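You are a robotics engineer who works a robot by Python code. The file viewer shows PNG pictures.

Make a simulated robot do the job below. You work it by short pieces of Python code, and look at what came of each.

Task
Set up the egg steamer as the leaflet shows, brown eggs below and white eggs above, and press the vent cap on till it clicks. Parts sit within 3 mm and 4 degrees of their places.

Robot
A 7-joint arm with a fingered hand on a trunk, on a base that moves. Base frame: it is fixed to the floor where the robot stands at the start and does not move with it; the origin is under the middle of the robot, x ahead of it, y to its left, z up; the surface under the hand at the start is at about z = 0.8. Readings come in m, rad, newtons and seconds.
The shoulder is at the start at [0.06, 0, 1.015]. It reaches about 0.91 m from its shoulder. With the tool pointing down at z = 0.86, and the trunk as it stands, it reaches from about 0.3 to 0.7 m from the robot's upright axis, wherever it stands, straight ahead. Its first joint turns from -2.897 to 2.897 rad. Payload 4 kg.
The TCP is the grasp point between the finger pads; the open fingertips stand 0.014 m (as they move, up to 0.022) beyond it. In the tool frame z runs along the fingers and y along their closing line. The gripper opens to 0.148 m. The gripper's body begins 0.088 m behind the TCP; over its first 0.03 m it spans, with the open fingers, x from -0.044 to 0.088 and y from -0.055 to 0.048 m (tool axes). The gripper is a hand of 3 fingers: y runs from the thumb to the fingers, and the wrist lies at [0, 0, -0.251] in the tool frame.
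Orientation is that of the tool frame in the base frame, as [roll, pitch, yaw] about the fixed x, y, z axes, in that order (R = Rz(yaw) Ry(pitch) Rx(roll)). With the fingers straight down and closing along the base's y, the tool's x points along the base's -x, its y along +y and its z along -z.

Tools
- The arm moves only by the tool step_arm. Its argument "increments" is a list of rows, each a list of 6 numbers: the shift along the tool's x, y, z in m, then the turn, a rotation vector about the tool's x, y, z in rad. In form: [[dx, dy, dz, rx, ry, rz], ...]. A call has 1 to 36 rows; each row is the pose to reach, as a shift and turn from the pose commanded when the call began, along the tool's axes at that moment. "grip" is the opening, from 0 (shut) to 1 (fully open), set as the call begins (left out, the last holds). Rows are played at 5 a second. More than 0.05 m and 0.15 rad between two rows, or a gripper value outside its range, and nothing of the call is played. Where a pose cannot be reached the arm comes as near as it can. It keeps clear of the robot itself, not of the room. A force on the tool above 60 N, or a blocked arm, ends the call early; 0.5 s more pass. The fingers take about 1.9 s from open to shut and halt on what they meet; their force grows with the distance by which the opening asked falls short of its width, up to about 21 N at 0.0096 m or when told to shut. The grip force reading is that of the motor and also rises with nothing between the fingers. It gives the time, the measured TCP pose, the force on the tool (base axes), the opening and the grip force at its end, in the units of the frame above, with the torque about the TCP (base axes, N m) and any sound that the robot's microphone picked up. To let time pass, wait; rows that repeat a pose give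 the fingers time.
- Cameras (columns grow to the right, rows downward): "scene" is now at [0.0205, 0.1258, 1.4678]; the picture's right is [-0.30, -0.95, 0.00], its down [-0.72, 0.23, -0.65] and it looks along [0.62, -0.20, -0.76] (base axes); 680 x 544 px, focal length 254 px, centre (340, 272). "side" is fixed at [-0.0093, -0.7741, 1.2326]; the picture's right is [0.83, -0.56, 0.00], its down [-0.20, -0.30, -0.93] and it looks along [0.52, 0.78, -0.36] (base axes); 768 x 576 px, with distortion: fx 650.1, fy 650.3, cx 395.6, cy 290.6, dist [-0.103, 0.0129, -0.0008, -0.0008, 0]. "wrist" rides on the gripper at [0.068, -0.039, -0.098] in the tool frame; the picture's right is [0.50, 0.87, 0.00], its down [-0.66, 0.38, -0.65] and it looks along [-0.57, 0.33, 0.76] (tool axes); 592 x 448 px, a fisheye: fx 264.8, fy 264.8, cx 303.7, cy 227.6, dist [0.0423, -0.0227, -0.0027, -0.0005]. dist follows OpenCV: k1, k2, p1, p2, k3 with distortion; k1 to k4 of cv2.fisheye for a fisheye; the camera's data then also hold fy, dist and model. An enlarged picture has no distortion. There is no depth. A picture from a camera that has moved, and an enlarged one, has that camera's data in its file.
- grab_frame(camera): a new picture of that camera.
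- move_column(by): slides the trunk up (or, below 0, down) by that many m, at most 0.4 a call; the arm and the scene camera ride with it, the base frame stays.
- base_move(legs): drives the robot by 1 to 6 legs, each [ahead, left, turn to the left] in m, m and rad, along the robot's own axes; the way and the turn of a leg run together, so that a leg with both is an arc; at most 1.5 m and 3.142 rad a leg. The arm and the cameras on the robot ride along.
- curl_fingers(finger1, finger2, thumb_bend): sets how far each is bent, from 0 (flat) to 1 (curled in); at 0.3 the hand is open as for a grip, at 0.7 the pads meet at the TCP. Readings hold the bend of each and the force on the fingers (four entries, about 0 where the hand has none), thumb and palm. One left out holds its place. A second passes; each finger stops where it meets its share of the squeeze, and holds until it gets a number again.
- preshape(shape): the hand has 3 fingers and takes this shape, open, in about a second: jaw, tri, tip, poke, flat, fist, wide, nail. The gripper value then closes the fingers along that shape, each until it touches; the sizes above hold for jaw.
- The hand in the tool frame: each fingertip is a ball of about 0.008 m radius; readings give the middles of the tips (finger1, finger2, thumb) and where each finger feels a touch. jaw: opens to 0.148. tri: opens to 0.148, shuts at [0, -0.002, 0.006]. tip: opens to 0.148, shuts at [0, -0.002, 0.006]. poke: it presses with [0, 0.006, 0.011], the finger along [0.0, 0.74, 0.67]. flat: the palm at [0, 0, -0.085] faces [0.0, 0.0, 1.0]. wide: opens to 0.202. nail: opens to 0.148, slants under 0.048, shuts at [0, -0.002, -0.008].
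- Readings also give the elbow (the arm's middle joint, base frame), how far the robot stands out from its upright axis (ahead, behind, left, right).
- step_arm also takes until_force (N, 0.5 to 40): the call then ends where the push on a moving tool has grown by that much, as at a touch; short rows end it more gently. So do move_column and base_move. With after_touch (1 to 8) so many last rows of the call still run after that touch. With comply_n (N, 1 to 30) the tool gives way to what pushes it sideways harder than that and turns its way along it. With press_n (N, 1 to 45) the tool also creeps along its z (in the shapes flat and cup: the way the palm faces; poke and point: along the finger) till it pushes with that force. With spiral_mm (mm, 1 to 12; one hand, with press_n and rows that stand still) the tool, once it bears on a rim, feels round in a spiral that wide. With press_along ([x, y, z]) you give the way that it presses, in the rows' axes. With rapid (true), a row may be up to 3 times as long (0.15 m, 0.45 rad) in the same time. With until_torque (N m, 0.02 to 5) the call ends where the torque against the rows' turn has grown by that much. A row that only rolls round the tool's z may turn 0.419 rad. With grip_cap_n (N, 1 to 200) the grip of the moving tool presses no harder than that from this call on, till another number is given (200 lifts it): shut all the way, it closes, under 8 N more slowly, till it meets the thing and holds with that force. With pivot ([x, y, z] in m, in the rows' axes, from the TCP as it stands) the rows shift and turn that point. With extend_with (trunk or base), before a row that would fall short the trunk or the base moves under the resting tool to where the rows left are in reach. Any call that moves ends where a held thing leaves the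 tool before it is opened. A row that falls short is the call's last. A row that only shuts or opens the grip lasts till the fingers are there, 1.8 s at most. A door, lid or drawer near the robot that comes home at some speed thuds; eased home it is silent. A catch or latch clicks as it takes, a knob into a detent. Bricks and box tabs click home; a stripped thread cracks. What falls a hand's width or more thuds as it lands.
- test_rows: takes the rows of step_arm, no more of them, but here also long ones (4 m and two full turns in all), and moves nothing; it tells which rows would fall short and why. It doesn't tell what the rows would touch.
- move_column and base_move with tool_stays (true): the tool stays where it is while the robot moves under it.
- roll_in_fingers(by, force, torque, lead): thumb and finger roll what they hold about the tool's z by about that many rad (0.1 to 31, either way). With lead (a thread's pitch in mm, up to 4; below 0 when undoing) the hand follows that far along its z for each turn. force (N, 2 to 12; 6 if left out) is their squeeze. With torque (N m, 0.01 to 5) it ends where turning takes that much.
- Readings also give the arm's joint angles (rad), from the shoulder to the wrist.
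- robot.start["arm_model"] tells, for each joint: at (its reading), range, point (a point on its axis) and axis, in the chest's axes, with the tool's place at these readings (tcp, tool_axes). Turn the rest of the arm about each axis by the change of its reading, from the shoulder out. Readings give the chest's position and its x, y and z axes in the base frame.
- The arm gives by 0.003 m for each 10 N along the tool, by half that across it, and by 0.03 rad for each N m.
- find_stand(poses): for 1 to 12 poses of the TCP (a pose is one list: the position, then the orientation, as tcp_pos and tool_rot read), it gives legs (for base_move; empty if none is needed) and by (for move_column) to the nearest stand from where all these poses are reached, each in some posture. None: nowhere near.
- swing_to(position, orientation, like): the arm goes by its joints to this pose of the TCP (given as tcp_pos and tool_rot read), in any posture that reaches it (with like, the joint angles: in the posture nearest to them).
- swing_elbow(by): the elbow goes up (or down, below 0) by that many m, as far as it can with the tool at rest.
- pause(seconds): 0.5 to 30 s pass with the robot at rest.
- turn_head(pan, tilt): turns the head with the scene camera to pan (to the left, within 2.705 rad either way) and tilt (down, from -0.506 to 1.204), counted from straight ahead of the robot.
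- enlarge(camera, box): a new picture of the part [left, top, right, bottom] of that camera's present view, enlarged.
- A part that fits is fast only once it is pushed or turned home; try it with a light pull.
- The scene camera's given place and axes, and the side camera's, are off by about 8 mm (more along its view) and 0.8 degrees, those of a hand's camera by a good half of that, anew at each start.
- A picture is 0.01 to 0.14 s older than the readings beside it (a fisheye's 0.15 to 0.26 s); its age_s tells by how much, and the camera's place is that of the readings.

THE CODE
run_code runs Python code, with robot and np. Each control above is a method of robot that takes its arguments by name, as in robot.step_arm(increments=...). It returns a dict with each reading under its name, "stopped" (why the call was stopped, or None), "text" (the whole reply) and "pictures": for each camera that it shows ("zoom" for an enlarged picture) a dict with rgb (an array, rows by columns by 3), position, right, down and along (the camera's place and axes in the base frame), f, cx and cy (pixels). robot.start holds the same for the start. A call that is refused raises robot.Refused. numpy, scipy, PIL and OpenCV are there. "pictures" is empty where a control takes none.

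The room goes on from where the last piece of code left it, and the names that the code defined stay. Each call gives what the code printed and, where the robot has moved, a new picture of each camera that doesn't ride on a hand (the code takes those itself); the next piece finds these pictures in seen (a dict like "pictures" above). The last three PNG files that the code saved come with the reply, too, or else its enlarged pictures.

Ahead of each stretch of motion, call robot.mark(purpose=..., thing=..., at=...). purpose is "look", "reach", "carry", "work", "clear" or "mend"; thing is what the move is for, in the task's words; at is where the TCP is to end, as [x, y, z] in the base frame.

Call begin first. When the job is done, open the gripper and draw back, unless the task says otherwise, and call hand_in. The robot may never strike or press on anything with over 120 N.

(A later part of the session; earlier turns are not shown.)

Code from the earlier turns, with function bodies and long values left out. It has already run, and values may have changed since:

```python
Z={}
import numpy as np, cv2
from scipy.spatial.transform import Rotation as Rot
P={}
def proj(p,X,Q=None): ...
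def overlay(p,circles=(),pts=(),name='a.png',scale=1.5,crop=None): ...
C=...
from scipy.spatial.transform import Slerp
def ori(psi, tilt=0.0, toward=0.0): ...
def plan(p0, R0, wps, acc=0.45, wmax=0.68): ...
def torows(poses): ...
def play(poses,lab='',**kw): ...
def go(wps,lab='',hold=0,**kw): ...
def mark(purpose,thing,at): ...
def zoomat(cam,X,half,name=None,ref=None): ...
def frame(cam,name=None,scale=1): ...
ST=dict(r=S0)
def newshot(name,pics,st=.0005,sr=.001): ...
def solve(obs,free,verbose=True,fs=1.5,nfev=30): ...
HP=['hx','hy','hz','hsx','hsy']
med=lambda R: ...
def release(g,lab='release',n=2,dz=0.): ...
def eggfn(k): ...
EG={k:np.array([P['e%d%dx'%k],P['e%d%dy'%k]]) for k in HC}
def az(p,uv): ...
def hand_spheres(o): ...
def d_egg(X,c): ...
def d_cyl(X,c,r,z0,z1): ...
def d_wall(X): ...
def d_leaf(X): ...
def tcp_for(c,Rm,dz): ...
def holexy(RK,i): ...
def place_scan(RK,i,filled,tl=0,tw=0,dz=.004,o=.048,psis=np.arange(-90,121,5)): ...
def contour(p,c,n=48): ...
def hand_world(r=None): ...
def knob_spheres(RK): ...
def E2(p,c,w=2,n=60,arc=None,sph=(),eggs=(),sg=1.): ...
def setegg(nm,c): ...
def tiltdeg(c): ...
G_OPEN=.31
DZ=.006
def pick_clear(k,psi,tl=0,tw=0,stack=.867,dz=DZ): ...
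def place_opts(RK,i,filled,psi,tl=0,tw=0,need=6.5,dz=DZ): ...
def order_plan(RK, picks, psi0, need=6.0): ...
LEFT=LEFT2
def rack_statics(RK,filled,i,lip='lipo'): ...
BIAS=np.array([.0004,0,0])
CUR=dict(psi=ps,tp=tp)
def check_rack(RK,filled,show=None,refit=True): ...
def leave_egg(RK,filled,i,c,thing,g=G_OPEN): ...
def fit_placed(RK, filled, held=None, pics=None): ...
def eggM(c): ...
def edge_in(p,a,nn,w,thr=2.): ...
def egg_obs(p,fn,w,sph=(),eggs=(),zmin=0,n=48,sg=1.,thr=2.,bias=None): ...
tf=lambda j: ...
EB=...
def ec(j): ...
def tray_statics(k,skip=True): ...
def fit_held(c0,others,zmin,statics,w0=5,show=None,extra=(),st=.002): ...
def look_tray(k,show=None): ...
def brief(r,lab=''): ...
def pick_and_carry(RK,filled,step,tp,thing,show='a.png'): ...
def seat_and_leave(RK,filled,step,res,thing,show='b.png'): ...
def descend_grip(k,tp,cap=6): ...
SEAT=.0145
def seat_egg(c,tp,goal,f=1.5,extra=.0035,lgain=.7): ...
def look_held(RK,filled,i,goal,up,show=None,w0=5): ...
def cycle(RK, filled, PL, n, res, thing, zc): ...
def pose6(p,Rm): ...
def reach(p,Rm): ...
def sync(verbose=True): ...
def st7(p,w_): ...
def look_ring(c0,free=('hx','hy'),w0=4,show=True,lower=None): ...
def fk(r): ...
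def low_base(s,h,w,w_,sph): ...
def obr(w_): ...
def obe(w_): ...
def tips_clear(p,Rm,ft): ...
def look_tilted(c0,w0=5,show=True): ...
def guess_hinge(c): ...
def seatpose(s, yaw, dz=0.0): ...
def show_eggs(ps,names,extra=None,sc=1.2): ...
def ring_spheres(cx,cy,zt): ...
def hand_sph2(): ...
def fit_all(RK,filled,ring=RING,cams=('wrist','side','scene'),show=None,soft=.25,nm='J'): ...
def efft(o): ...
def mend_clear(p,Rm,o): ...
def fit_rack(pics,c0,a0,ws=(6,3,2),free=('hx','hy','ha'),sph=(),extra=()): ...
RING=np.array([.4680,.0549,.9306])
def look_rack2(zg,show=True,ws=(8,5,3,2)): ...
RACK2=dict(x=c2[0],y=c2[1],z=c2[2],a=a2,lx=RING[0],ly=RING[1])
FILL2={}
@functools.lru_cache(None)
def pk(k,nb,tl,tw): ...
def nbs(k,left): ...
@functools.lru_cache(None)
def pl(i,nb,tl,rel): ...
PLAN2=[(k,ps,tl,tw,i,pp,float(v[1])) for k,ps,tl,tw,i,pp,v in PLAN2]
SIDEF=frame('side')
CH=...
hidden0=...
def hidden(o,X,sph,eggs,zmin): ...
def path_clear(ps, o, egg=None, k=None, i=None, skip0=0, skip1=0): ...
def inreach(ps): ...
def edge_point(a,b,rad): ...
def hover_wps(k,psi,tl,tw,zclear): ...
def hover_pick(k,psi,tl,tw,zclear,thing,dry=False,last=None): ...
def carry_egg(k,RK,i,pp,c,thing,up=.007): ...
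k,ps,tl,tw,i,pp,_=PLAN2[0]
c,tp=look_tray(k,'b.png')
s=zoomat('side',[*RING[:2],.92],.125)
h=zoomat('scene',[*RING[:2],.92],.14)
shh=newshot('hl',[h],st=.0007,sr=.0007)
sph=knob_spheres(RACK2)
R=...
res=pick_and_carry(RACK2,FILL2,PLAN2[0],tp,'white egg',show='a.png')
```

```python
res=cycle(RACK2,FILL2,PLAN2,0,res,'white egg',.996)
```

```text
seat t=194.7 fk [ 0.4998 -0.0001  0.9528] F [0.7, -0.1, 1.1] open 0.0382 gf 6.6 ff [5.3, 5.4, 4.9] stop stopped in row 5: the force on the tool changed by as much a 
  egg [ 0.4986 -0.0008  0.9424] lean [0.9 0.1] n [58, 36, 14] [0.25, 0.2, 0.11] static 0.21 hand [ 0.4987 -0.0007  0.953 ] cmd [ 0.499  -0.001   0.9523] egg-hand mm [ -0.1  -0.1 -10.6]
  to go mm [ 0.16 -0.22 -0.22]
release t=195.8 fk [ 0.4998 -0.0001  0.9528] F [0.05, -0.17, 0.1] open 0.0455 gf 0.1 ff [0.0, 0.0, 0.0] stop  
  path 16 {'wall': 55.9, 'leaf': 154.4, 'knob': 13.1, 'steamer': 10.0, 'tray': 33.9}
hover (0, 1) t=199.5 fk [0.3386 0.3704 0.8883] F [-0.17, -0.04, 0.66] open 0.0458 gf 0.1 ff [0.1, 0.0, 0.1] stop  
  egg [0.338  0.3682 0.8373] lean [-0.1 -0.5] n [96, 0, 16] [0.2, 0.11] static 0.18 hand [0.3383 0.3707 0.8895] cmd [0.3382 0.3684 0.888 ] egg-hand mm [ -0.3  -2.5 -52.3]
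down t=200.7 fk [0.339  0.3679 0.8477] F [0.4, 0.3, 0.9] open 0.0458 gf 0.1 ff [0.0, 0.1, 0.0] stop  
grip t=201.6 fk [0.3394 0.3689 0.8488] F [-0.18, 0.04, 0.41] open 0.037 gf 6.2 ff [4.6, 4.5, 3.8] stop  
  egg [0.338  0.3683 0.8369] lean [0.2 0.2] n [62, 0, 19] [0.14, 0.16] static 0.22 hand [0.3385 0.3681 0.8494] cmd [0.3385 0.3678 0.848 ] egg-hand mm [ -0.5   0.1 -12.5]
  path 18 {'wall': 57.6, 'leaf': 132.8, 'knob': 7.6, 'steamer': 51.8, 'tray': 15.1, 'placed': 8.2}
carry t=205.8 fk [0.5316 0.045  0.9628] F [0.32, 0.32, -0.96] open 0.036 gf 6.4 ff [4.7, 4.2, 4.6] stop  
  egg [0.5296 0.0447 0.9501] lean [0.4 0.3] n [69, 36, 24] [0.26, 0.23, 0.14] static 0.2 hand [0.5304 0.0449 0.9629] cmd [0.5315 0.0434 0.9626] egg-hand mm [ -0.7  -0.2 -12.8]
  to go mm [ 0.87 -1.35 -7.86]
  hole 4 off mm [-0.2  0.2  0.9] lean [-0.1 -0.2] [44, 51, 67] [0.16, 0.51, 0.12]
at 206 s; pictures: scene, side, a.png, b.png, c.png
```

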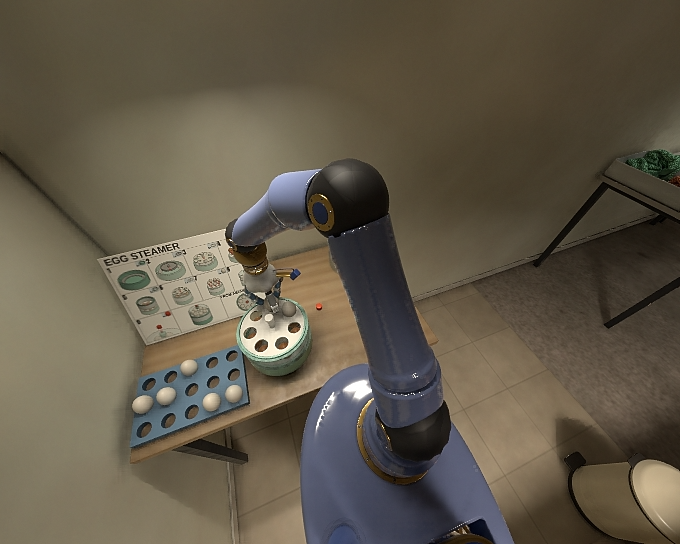

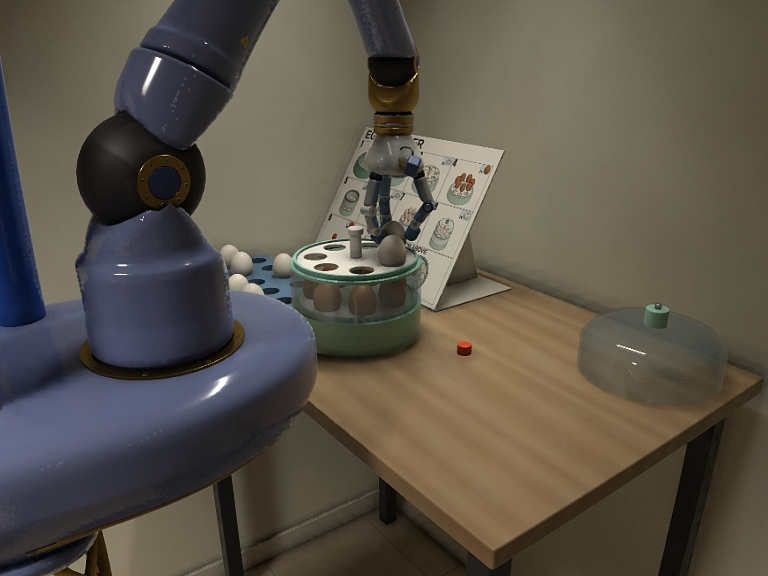

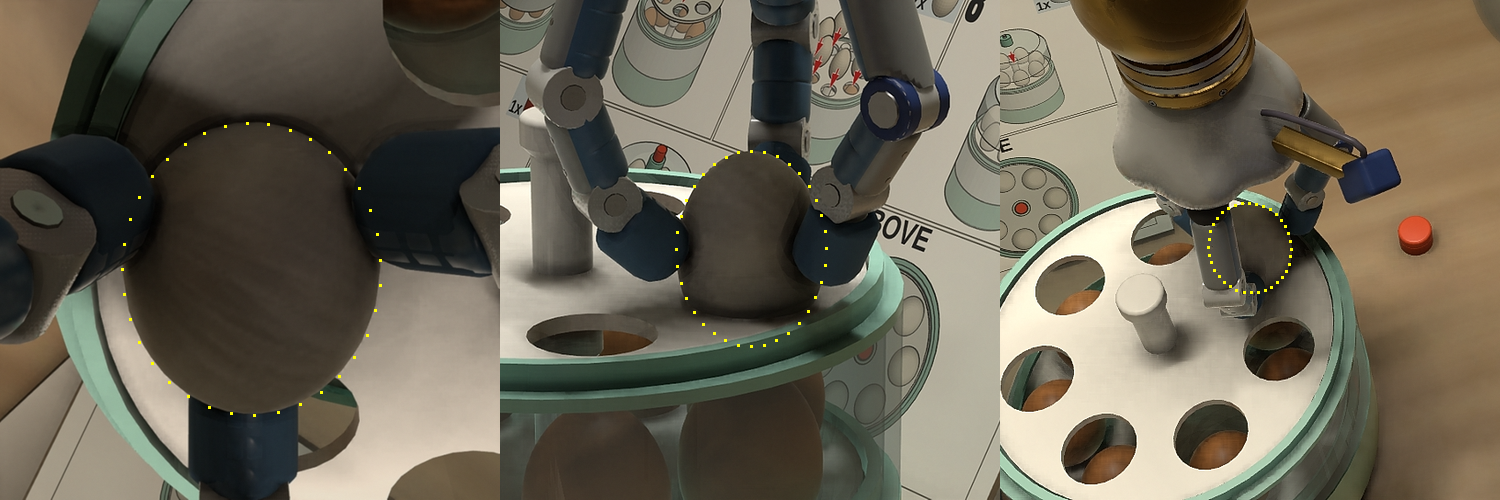

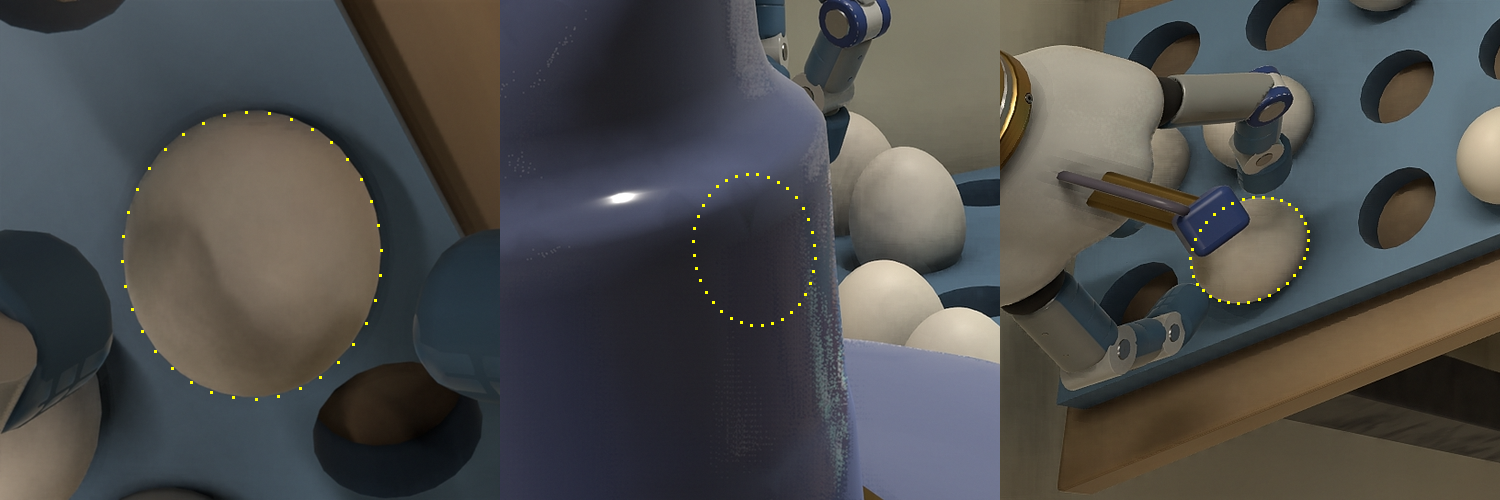

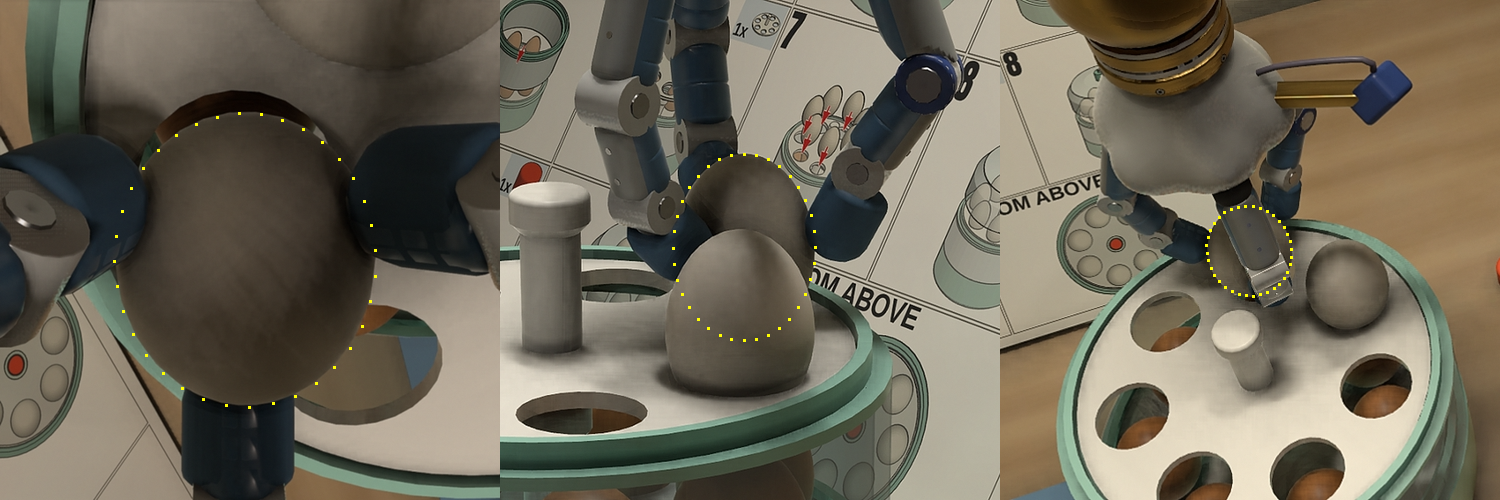

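```python
res=cycle(RACK2,FILL2,PLAN2,1,res,'white egg',.996)
```

```text
seat t=207.3 fk [0.5329 0.0438 0.9552] F [-0.3, -0.1, -0.9] open 0.0387 gf 5.9 ff [5.2, 4.7, 4.7] stop stopped in row 5: the force on the tool changed by as much a 
  egg [0.5309 0.0437 0.9433] lean [0.8 0.2] n [61, 38, 22] [0.3, 0.11, 0.2] static 0.16 hand [0.5312 0.0436 0.9555] cmd [0.5319 0.043  0.9547] egg-hand mm [ -0.4   0.2 -12.2]
  to go mm [-0.35 -0.36 -1.14]
release t=208.6 fk [0.5329 0.0438 0.9552] F [-0.32, 0.07, 0.05] open 0.0453 gf 0.0 ff [0.0, 0.0, 0.2] stop  
  path 15 {'wall': 64.5, 'leaf': 131.8, 'knob': 6.8, 'steamer': 12.7, 'tray': 32.5, 'placed': 6.2}
hover (1, 1) t=212.3 fk [0.3997 0.3727 0.8875] F [-0.25, 0.22, -0.23] open 0.0461 gf 0.0 ff [0.0, 0.1, 0.1] stop  
  egg [0.3981 0.372  0.8366] lean [ 0.1 -0.2] n [96, 46, 33] [0.2, 0.09, 0.1] static 0.64 hand [0.3992 0.3719 0.889 ] cmd [0.398 0.372 0.888] egg-hand mm [ -1.1   0.1 -52.4]
down t=213.4 fk [0.4004 0.3724 0.8492] F [-0.6, -1.3, -0.6] open 0.0461 gf 0.0 ff [0.0, 0.0, 0.0] stop  
grip t=214.7 fk [0.3997 0.3718 0.8486] F [-0.28, 0.22, 0.33] open 0.0389 gf 4.3 ff [3.5, 3.1, 2.5] stop  
  egg [0.3981 0.3718 0.837 ] lean [ 0.5 -0.9] n [66, 22, 23] [0.18, 0.11, 0.09] static 0.78 hand [0.3988 0.372  0.8494] cmd [0.3981 0.372  0.848 ] egg-hand mm [ -0.8  -0.2 -12.5]
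  path 16 {'wall': 64.5, 'leaf': 125.9, 'knob': 10.7, 'steamer': 52.2, 'tray': 15.3, 'placed': 7.9}
carry t=218.4 fk [0.5164 0.0963 0.9616] F [-0.1, 0.14, -0.87] open 0.037 gf 4.8 ff [3.6, 2.9, 2.7] stop  
  egg [0.5152 0.0968 0.9491] lean [ 0.3 -1.3] n [71, 30, 27] [0.21, 0.4, 0.12] static 0.24 hand [0.5159 0.0965 0.9631] cmd [0.5168 0.0957 0.9626] egg-hand mm [ -0.6   0.3 -13.9]
  to go mm [ 0.36 -0.93 -6.94]
  hole 4 off mm [-0.   0.   0.9] lean [0.7 0.1] [45, 49, 41] [0.19, 0.28, 0.15]
  hole 5 off mm [ 0.  -0.   0.9] lean [1.  0.1] [39, 28, 24] [0.21, 0.3, 0.11]
at 218 s; pictures: scene, side, a.png, b.png, c.png
```

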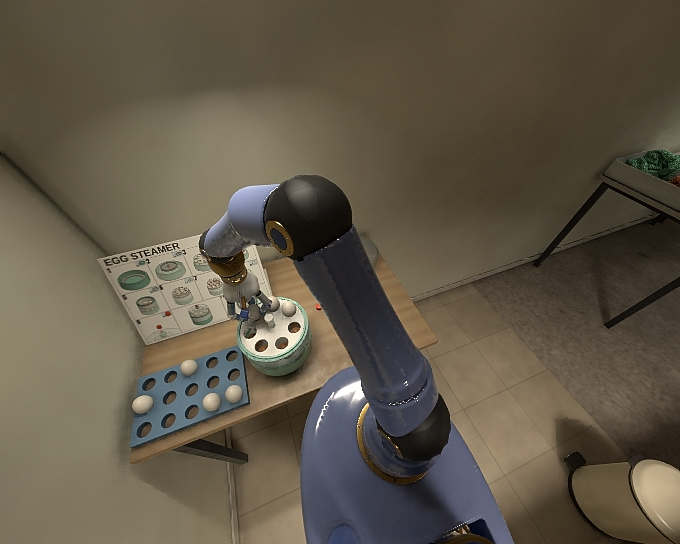

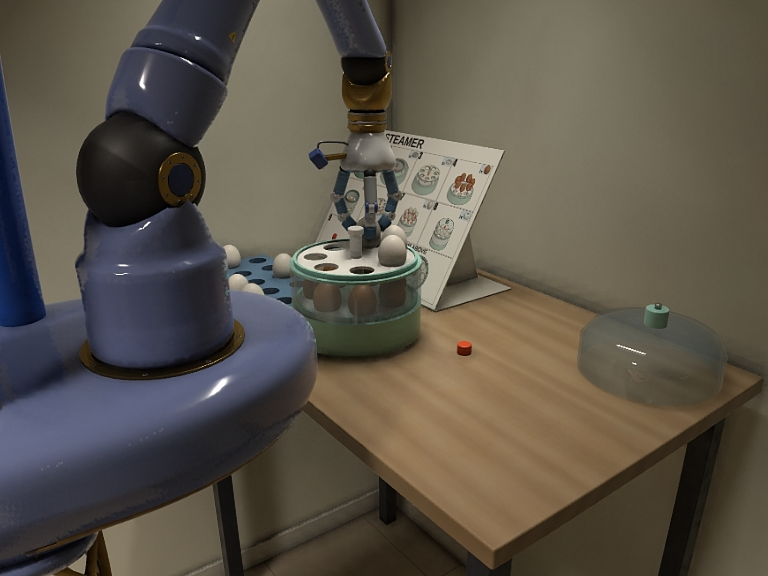

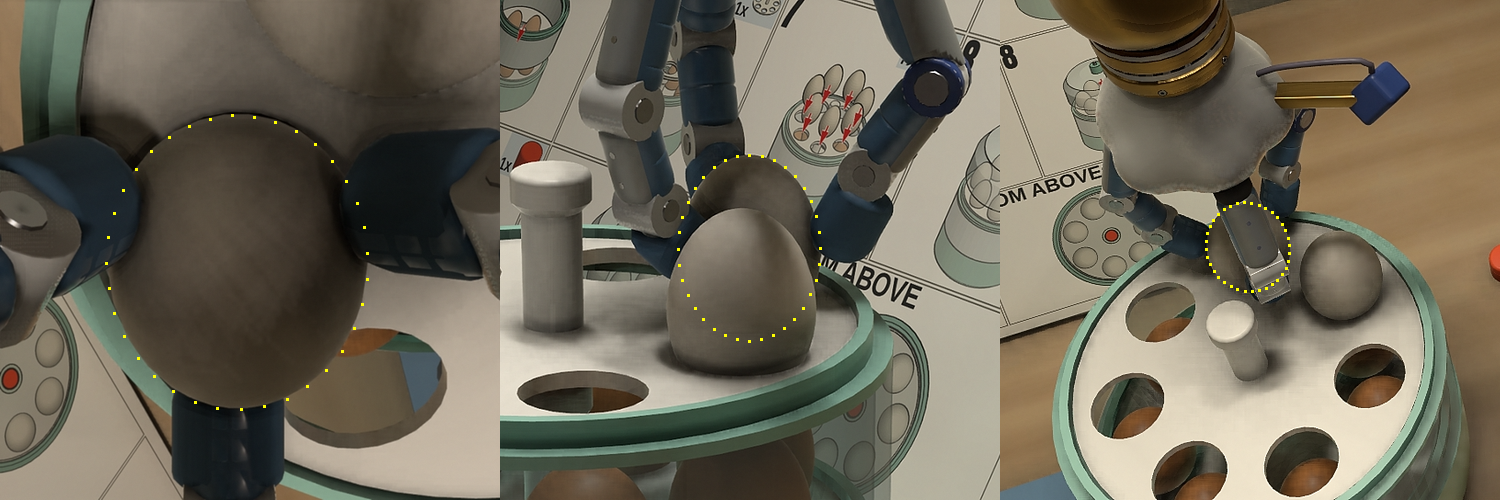

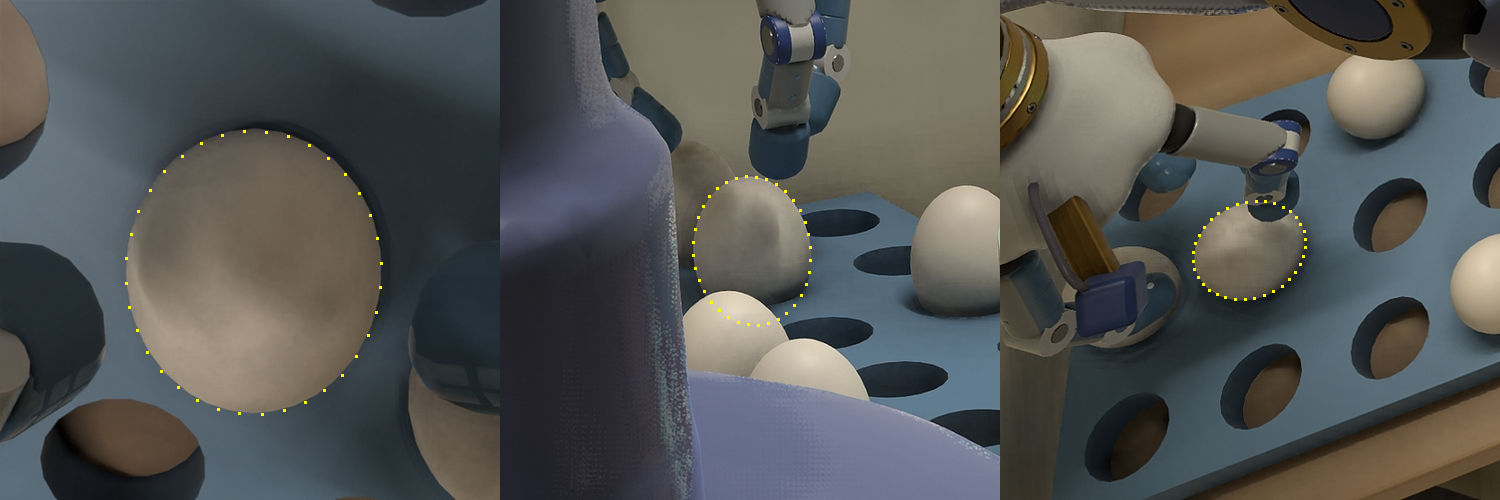

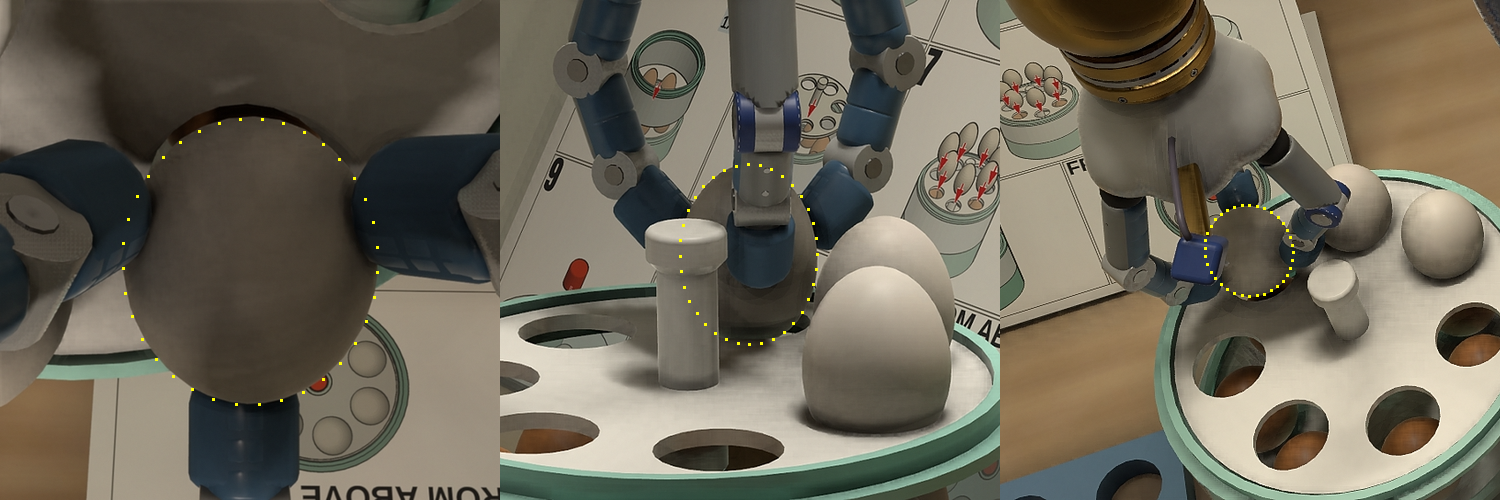

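```python
def descend_grip(k,tp,cap=6):
    Rm=ST['R']; t=tcp_for([*EG[k],.836],Rm,DZ); t[:2]-=.003*Rm[:2,2]; E0=np.array([-.0005,0]); t[:2]-=E0+.25*((tp-ST['p'])[:2]-E0)
    t[2]-=np.clip(tp[2]-ST['p'][2],0,.0015)+.0005
    r=go([(t,Rm,.07,0)],'down')
    if r['stopped'] or max(r['finger forces'])>.6: print('CONTACT'); return None
    return play([(t,Rm)],'grip',grip=0.,grip_cap_n=cap)
res=cycle(RACK2,FILL2,PLAN2,2,res,'white egg',.996)
```

```text
seat t=220.2 fk [0.5174 0.0964 0.9562] F [0.2, -0.9, -0.7] open 0.0371 gf 4.1 ff [3.6, 2.9, 3.3] stop stopped in row 6: the force on the tool changed by as much a 
  egg [0.5157 0.0962 0.9431] lean [-0.3 -0.3] n [61, 16, 15] [0.21, 0.16, 0.07] static 0.2 hand [0.5162 0.0961 0.9566] cmd [0.5168 0.0956 0.9557] egg-hand mm [ -0.6   0.1 -13.5]
  to go mm [-0.05 -0.33 -0.86]
release t=221.3 fk [0.5174 0.0964 0.9562] F [0.16, -0.12, 0.09] open 0.0441 gf 0.2 ff [0.1, 0.0, 0.0] stop  
  path 15 {'wall': 13.5, 'leaf': 122.6, 'knob': 9.0, 'steamer': 13.1, 'tray': 82.7, 'placed': 6.7}
hover (1, 0) t=224.8 fk [0.395  0.4312 0.8909] F [-0.31, 0.02, -0.23] open 0.0442 gf 0.0 ff [0.0, 0.0, 0.1] stop  
  egg [0.3946 0.4298 0.8367] lean [ 0.3 -0. ] n [88, 32, 35] [0.19, 0.1, 0.06] static 0.74 hand [0.3952 0.4303 0.8917] cmd [0.3946 0.4295 0.8892] egg-hand mm [ -0.7  -0.6 -55. ]
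down t=226.0 fk [0.3946 0.4311 0.8471] F [0.2, 0.8, -0.4] open 0.0442 gf 0.1 ff [0.0, 0.1, 0.0] stop  
grip t=226.9 fk [0.3955 0.4305 0.8465] F [-0.19, 0.09, 0.26] open 0.0379 gf 5.9 ff [5.3, 5.4, 5.3] stop  
  egg [0.3945 0.4292 0.8371] lean [0.3 0.6] n [60, 19, 22] [0.15, 0.12, 0.09] static 0.5 hand [0.3948 0.4293 0.8472] cmd [0.3948 0.4291 0.846 ] egg-hand mm [ -0.3  -0.1 -10.1]
  path 19 {'wall': 14.6, 'leaf': 165.5, 'knob': 7.0, 'steamer': 52.3, 'tray': 68.8, 'placed': 7.9}
carry t=231.5 fk [ 0.446  -0.0032  0.9601] F [0.27, 0.15, -0.95] open 0.0371 gf 5.8 ff [4.7, 5.1, 5.5] stop  
  egg [ 0.4445 -0.0031  0.9499] lean [1.3 0.4] n [72, 45, 20] [0.2, 0.1, 0.09] static 0.24 hand [ 0.4443 -0.0031  0.96  ] cmd [ 0.4449 -0.0037  0.9602] egg-hand mm [  0.2  -0.  -10.1]
  to go mm [-0.22 -0.76 -7.67]
  hole 4 off mm [0.  0.2 0.6] lean [1.6 0.4] [18, 0, 41] [0.13, 0.18]
  hole 5 off mm [-0.  -0.1  0.8] lean [2.1 2.3] [16, 22, 26] [0.13, 0.13, 0.26]
  hole 6 off mm [ 0.  -0.1  1.1] lean [-0.7  0.6] [11, 51, 16] [0.96, 0.14, 0.13]
at 231 s; pictures: scene, side, a.png, b.png, c.png
```

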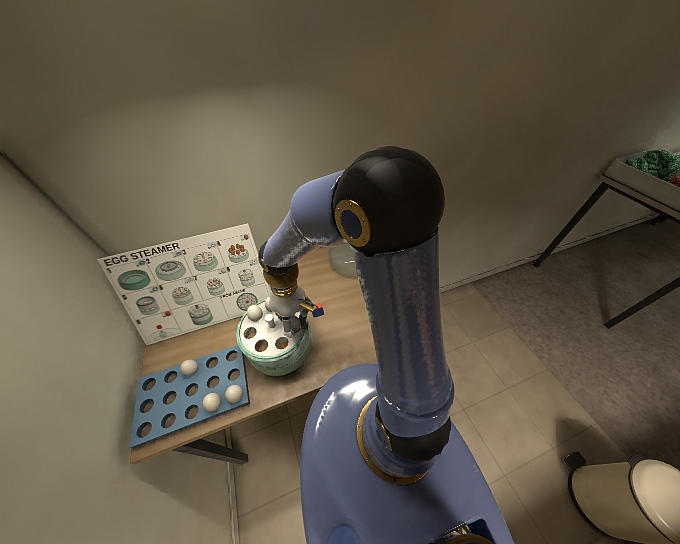

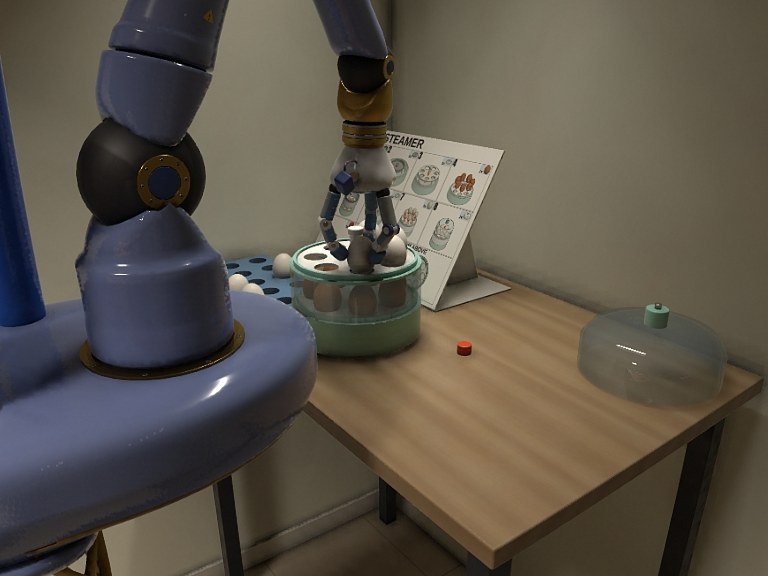

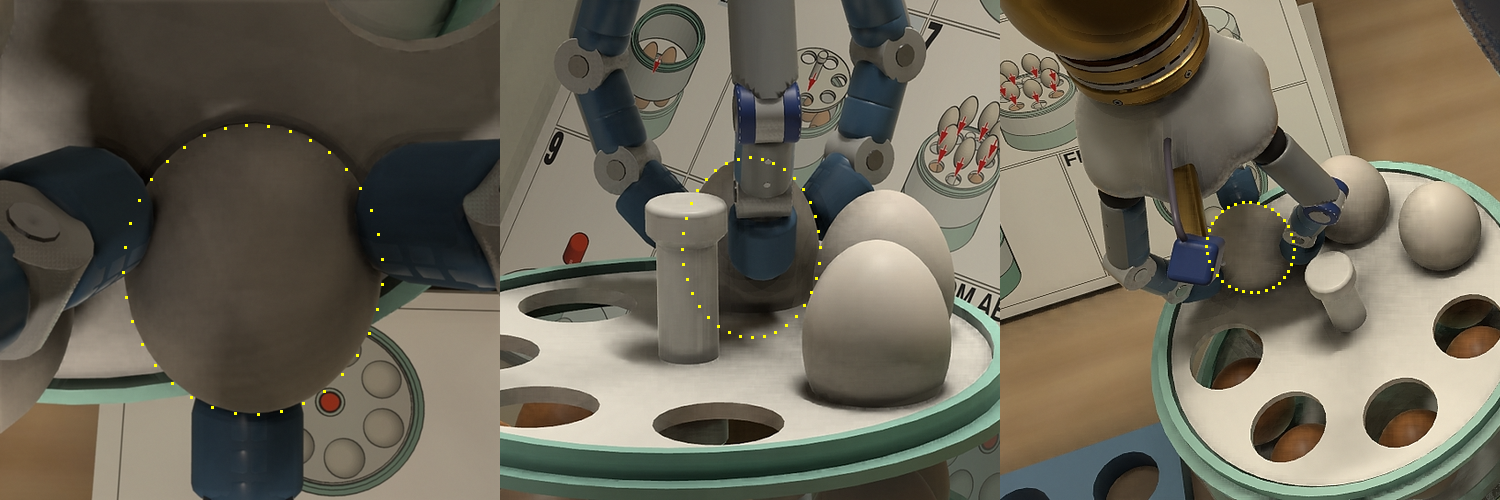

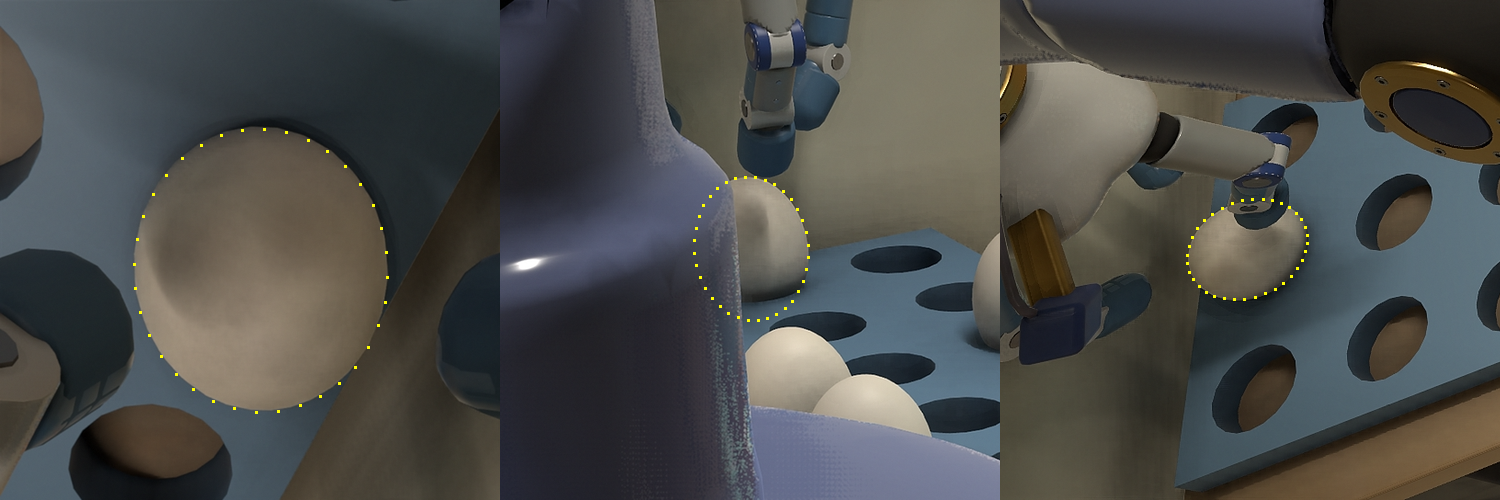

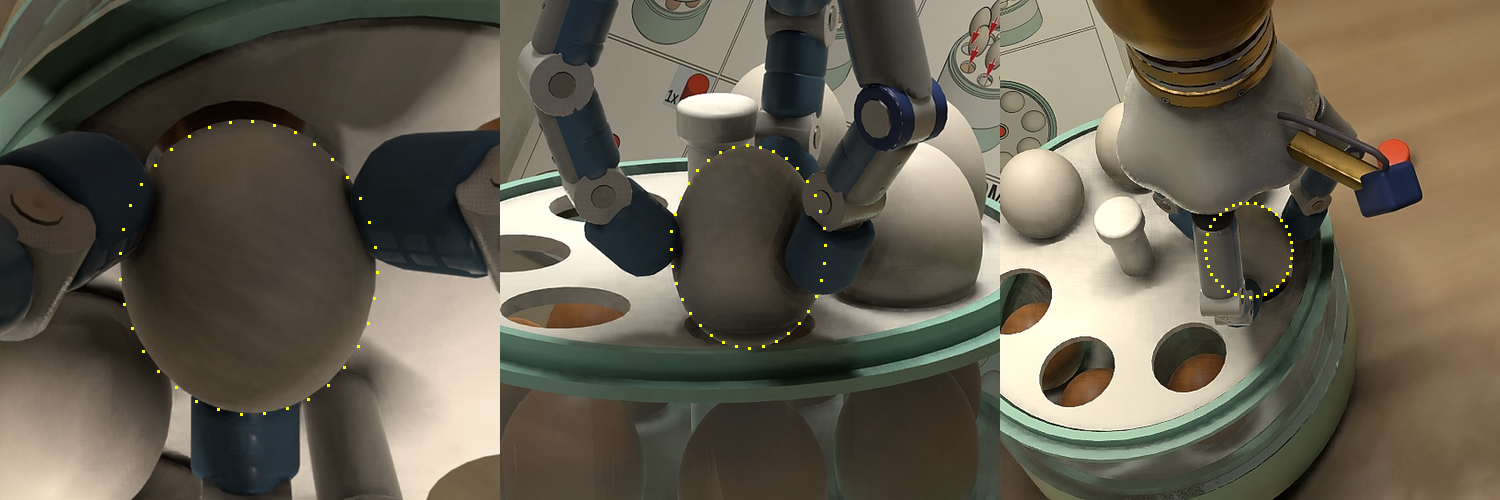

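```python
res=cycle(RACK2,FILL2,PLAN2,3,res,'white egg',.996)
```

```text
seat t=233.1 fk [ 0.4448 -0.0031  0.9526] F [0.0, -0.6, 0.0] open 0.0371 gf 6.4 ff [5.0, 5.4, 5.6] stop stopped in row 6: the force on the tool changed by as much a 
  egg [ 0.4443 -0.0035  0.9425] lean [-0.   0.1] n [55, 34, 11] [0.2, 0.17, 0.13] static 0.16 hand [ 0.444  -0.0033  0.9525] cmd [ 0.4444 -0.0041  0.9521] egg-hand mm [  0.3  -0.2 -10. ]
  to go mm [-0.08 -0.36 -0.29]
release t=234.3 fk [ 0.4444 -0.0031  0.9519] F [-0.08, 0.19, 0.23] open 0.0448 gf 0.0 ff [0.0, 0.0, 0.1] stop  
  path 14 {'wall': 238.5, 'leaf': 202.3, 'knob': 6.3, 'steamer': 8.9, 'tray': 29.3, 'placed': 6.8}
hover (0, 4) t=237.6 fk [0.3489 0.1974 0.8865] F [0.08, -0.24, -0.19] open 0.0451 gf 0.1 ff [0.0, 0.0, 0.0] stop  
  egg [0.3485 0.1952 0.8366] lean [ 0.2 -0.2] n [92, 34, 16] [0.17, 0.08, 0.31] static 0.1 hand [0.3485 0.1973 0.8871] cmd [0.3484 0.1951 0.888 ] egg-hand mm [  0.   -2.1 -50.5]
down t=238.8 fk [0.3494 0.1954 0.8471] F [-1.4, -0.2, 0.4] open 0.0451 gf 0.0 ff [0.0, 0.0, 0.0] stop  
grip t=239.9 fk [0.3491 0.195  0.847 ] F [0.32, 0.14, 0.22] open 0.0374 gf 6.1 ff [5.7, 6.4, 5.0] stop  
  egg [0.3485 0.1951 0.8368] lean [0.3 0.3] n [63, 26, 15] [0.19, 0.17, 0.19] static 0.62 hand [0.3484 0.1951 0.847 ] cmd [0.3488 0.1945 0.8475] egg-hand mm [  0.1   0.  -10.1]
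  path 14 {'wall': 239.1, 'leaf': 184.0, 'knob': 9.2, 'steamer': 23.8, 'tray': 15.2, 'placed': 7.8}
carry t=243.3 fk [0.4658 0.1164 0.96  ] F [-0.09, 0.01, -0.48] open 0.0374 gf 5.7 ff [5.8, 6.1, 4.8] stop  
  egg [0.4646 0.1166 0.95  ] lean [ 0.4 -0.1] n [73, 47, 26] [0.24, 0.24, 0.17] static 0.24 hand [0.4647 0.1162 0.9604] cmd [0.4656 0.1169 0.9602] egg-hand mm [ -0.1   0.4 -10.5]
  to go mm [ 0.63  0.31 -7.78]
  hole 4 off mm [0.  0.1 0.9] lean [ 0.1 -0.4] [45, 51, 50] [0.13, 0.74, 0.13]
  hole 5 off mm [0.1 0.1 0.8] lean [1.3 0.5] [39, 39, 41] [0.15, 0.42, 0.12]
  hole 6 off mm [-0.   0.   0.9] lean [-2.2 -0.1] [22, 9, 24] [0.08, 0.5, 0.1]
  hole 3 off mm [-0.1  0.1  0.9] lean [-0.3  0.1] [45, 51, 12] [0.14, 0.55, 0.19]
at 243 s; pictures: scene, side, a.png, b.png, c.png
```

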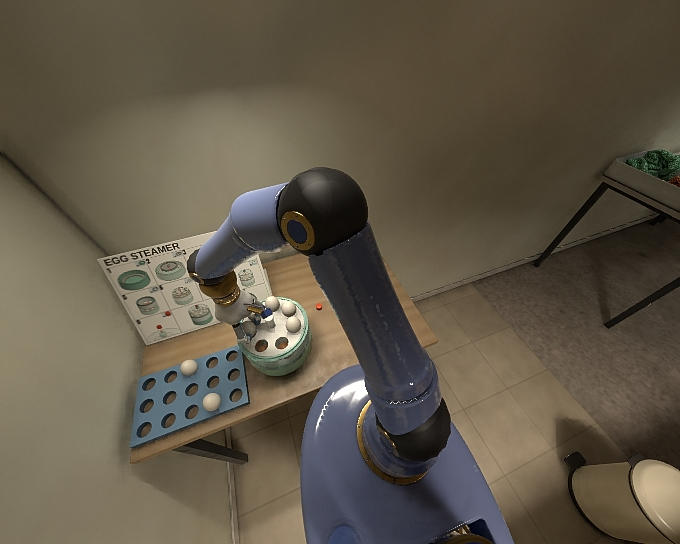

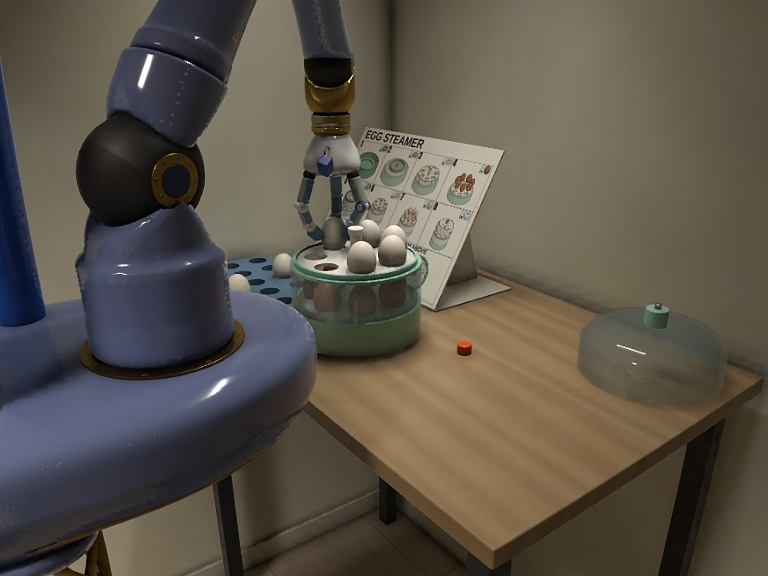

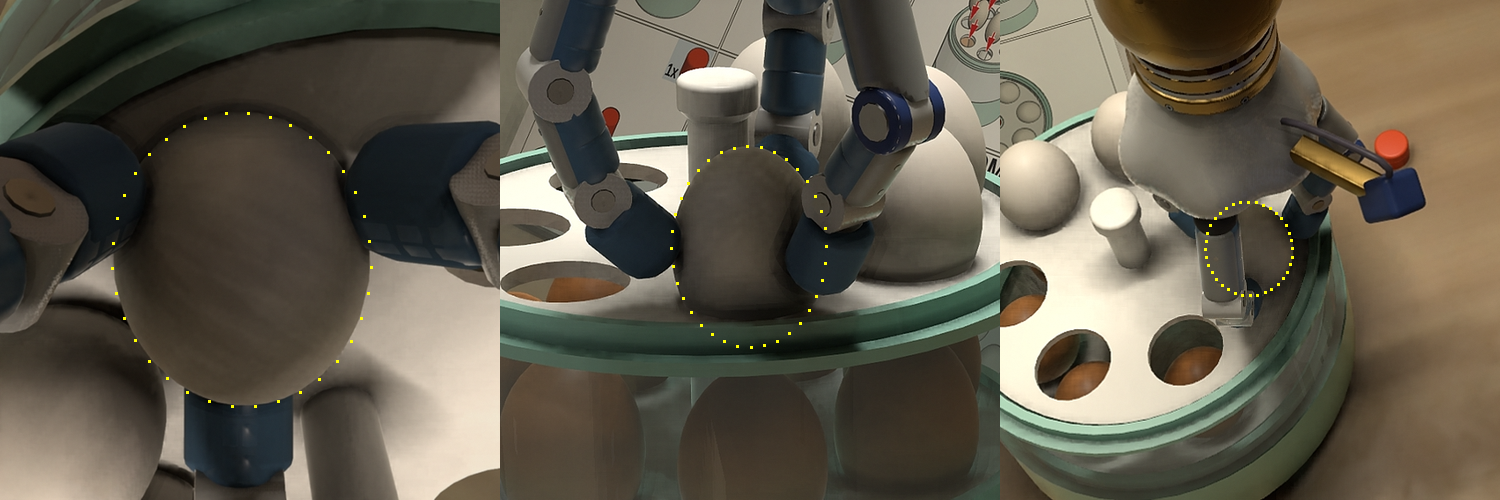

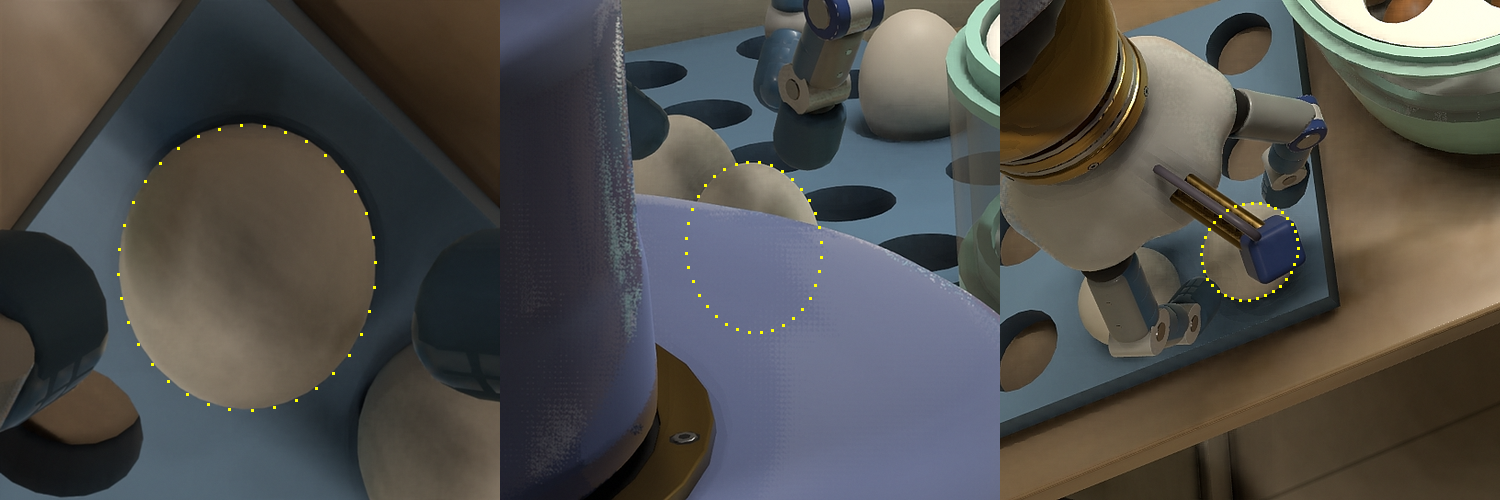

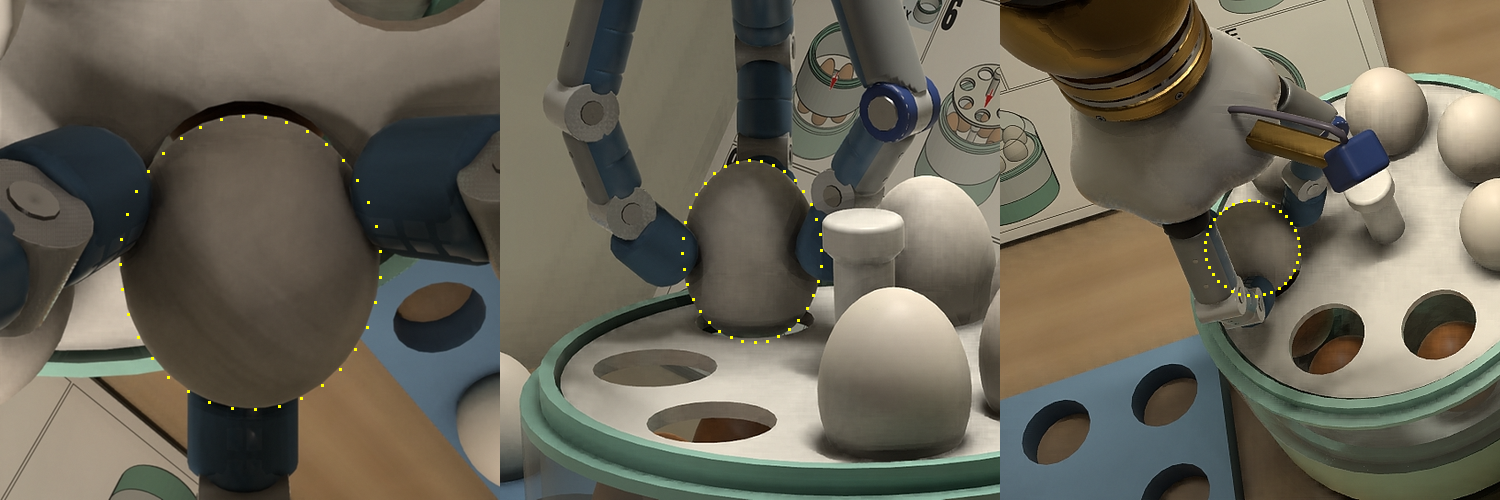

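```python
res=cycle(RACK2,FILL2,PLAN2,4,res,'white egg',.996)
```

```text
seat t=245.1 fk [0.4664 0.1166 0.9513] F [-0.9, -0.3, 0.8] open 0.0374 gf 6.0 ff [6.3, 6.3, 5.0] stop stopped in row 6: the force on the tool changed by as much a 
  egg [0.4654 0.1171 0.9418] lean [1.  0.4] n [56, 37, 17] [0.25, 0.34, 0.1] static 0.19 hand [0.4654 0.1165 0.9522] cmd [0.4659 0.1168 0.9508] egg-hand mm [ -0.1   0.6 -10.4]
  to go mm [-0.1  -0.19  0.35]
release t=246.2 fk [0.4667 0.117  0.9513] F [-0.07, -0.18, 0.84] open 0.0448 gf 0.0 ff [0.0, 0.1, 0.1] stop  
  path 11 {'wall': 170.8, 'leaf': 180.2, 'knob': 7.3, 'steamer': 9.1, 'tray': 81.2, 'placed': 6.0}
hover (0, 3) t=249.1 fk [0.3456 0.2532 0.8882] F [0.13, -0.28, -0.19] open 0.0456 gf 0.0 ff [0.0, 0.0, 0.1] stop  
  egg [0.3451 0.2529 0.8367] lean [-0.  -0.2] n [96, 29, 21] [0.19, 0.07, 0.1] static 0.65 hand [0.3447 0.2527 0.8881] cmd [0.3451 0.2528 0.888 ] egg-hand mm [  0.4   0.2 -51.4]
down t=250.3 fk [0.3462 0.2531 0.8474] F [-0.1, 0.0, 0.0] open 0.0456 gf 0.2 ff [0.1, 0.0, 0.1] stop  
grip t=251.4 fk [0.3466 0.2535 0.8483] F [0.16, 0.01, 0.48] open 0.0387 gf 6.0 ff [5.2, 4.8, 4.2] stop  
  egg [0.3448 0.2525 0.8371] lean [0.3 0.5] n [65, 18, 23] [0.2, 0.14, 0.5] static 0.79 hand [0.345  0.2525 0.8487] cmd [0.3456 0.2529 0.8474] egg-hand mm [ -0.2  -0.  -11.6]
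  path 15 {'wall': 171.9, 'leaf': 219.5, 'knob': 8.8, 'steamer': 50.8, 'tray': 69.4, 'placed': 9.2}
carry t=254.9 fk [0.4182 0.0907 0.9617] F [0.25, 0.17, -0.8] open 0.0392 gf 6.0 ff [4.7, 4.3, 4.3] stop  
  egg [0.4168 0.0896 0.9507] lean [-0.7  1.6] n [75, 42, 25] [0.23, 0.28, 0.13] static 0.16 hand [0.4168 0.0895 0.9624] cmd [0.4179 0.0909 0.9617] egg-hand mm [  0.    0.2 -11.7]
  to go mm [ 0.61  1.09 -8.5 ]
  hole 4 off mm [-0.1  0.1  0.9] lean [ 0.  -0.7] [45, 28, 14] [0.11, 0.4, 0.11]
  hole 5 off mm [0.1 0.2 0.8] lean [0.7 0.4] [39, 28, 51] [0.2, 0.73, 0.13]
  hole 6 off mm [0.  0.1 0.9] lean [-1.9 -0.6] [24, 0, 38] [0.11, 0.06]
  hole 3 off mm [-0.1  0.1  0.9] lean [0.3 1.1] [45, 53, 26] [0.22, 0.33, 0.13]
  hole 0 off mm [0.1 0.2 0.1] lean [0.1 0.4] [16, 0, 24] [0.23, 0.05]
at 255 s; pictures: scene, side, a.png, b.png, c.png
```

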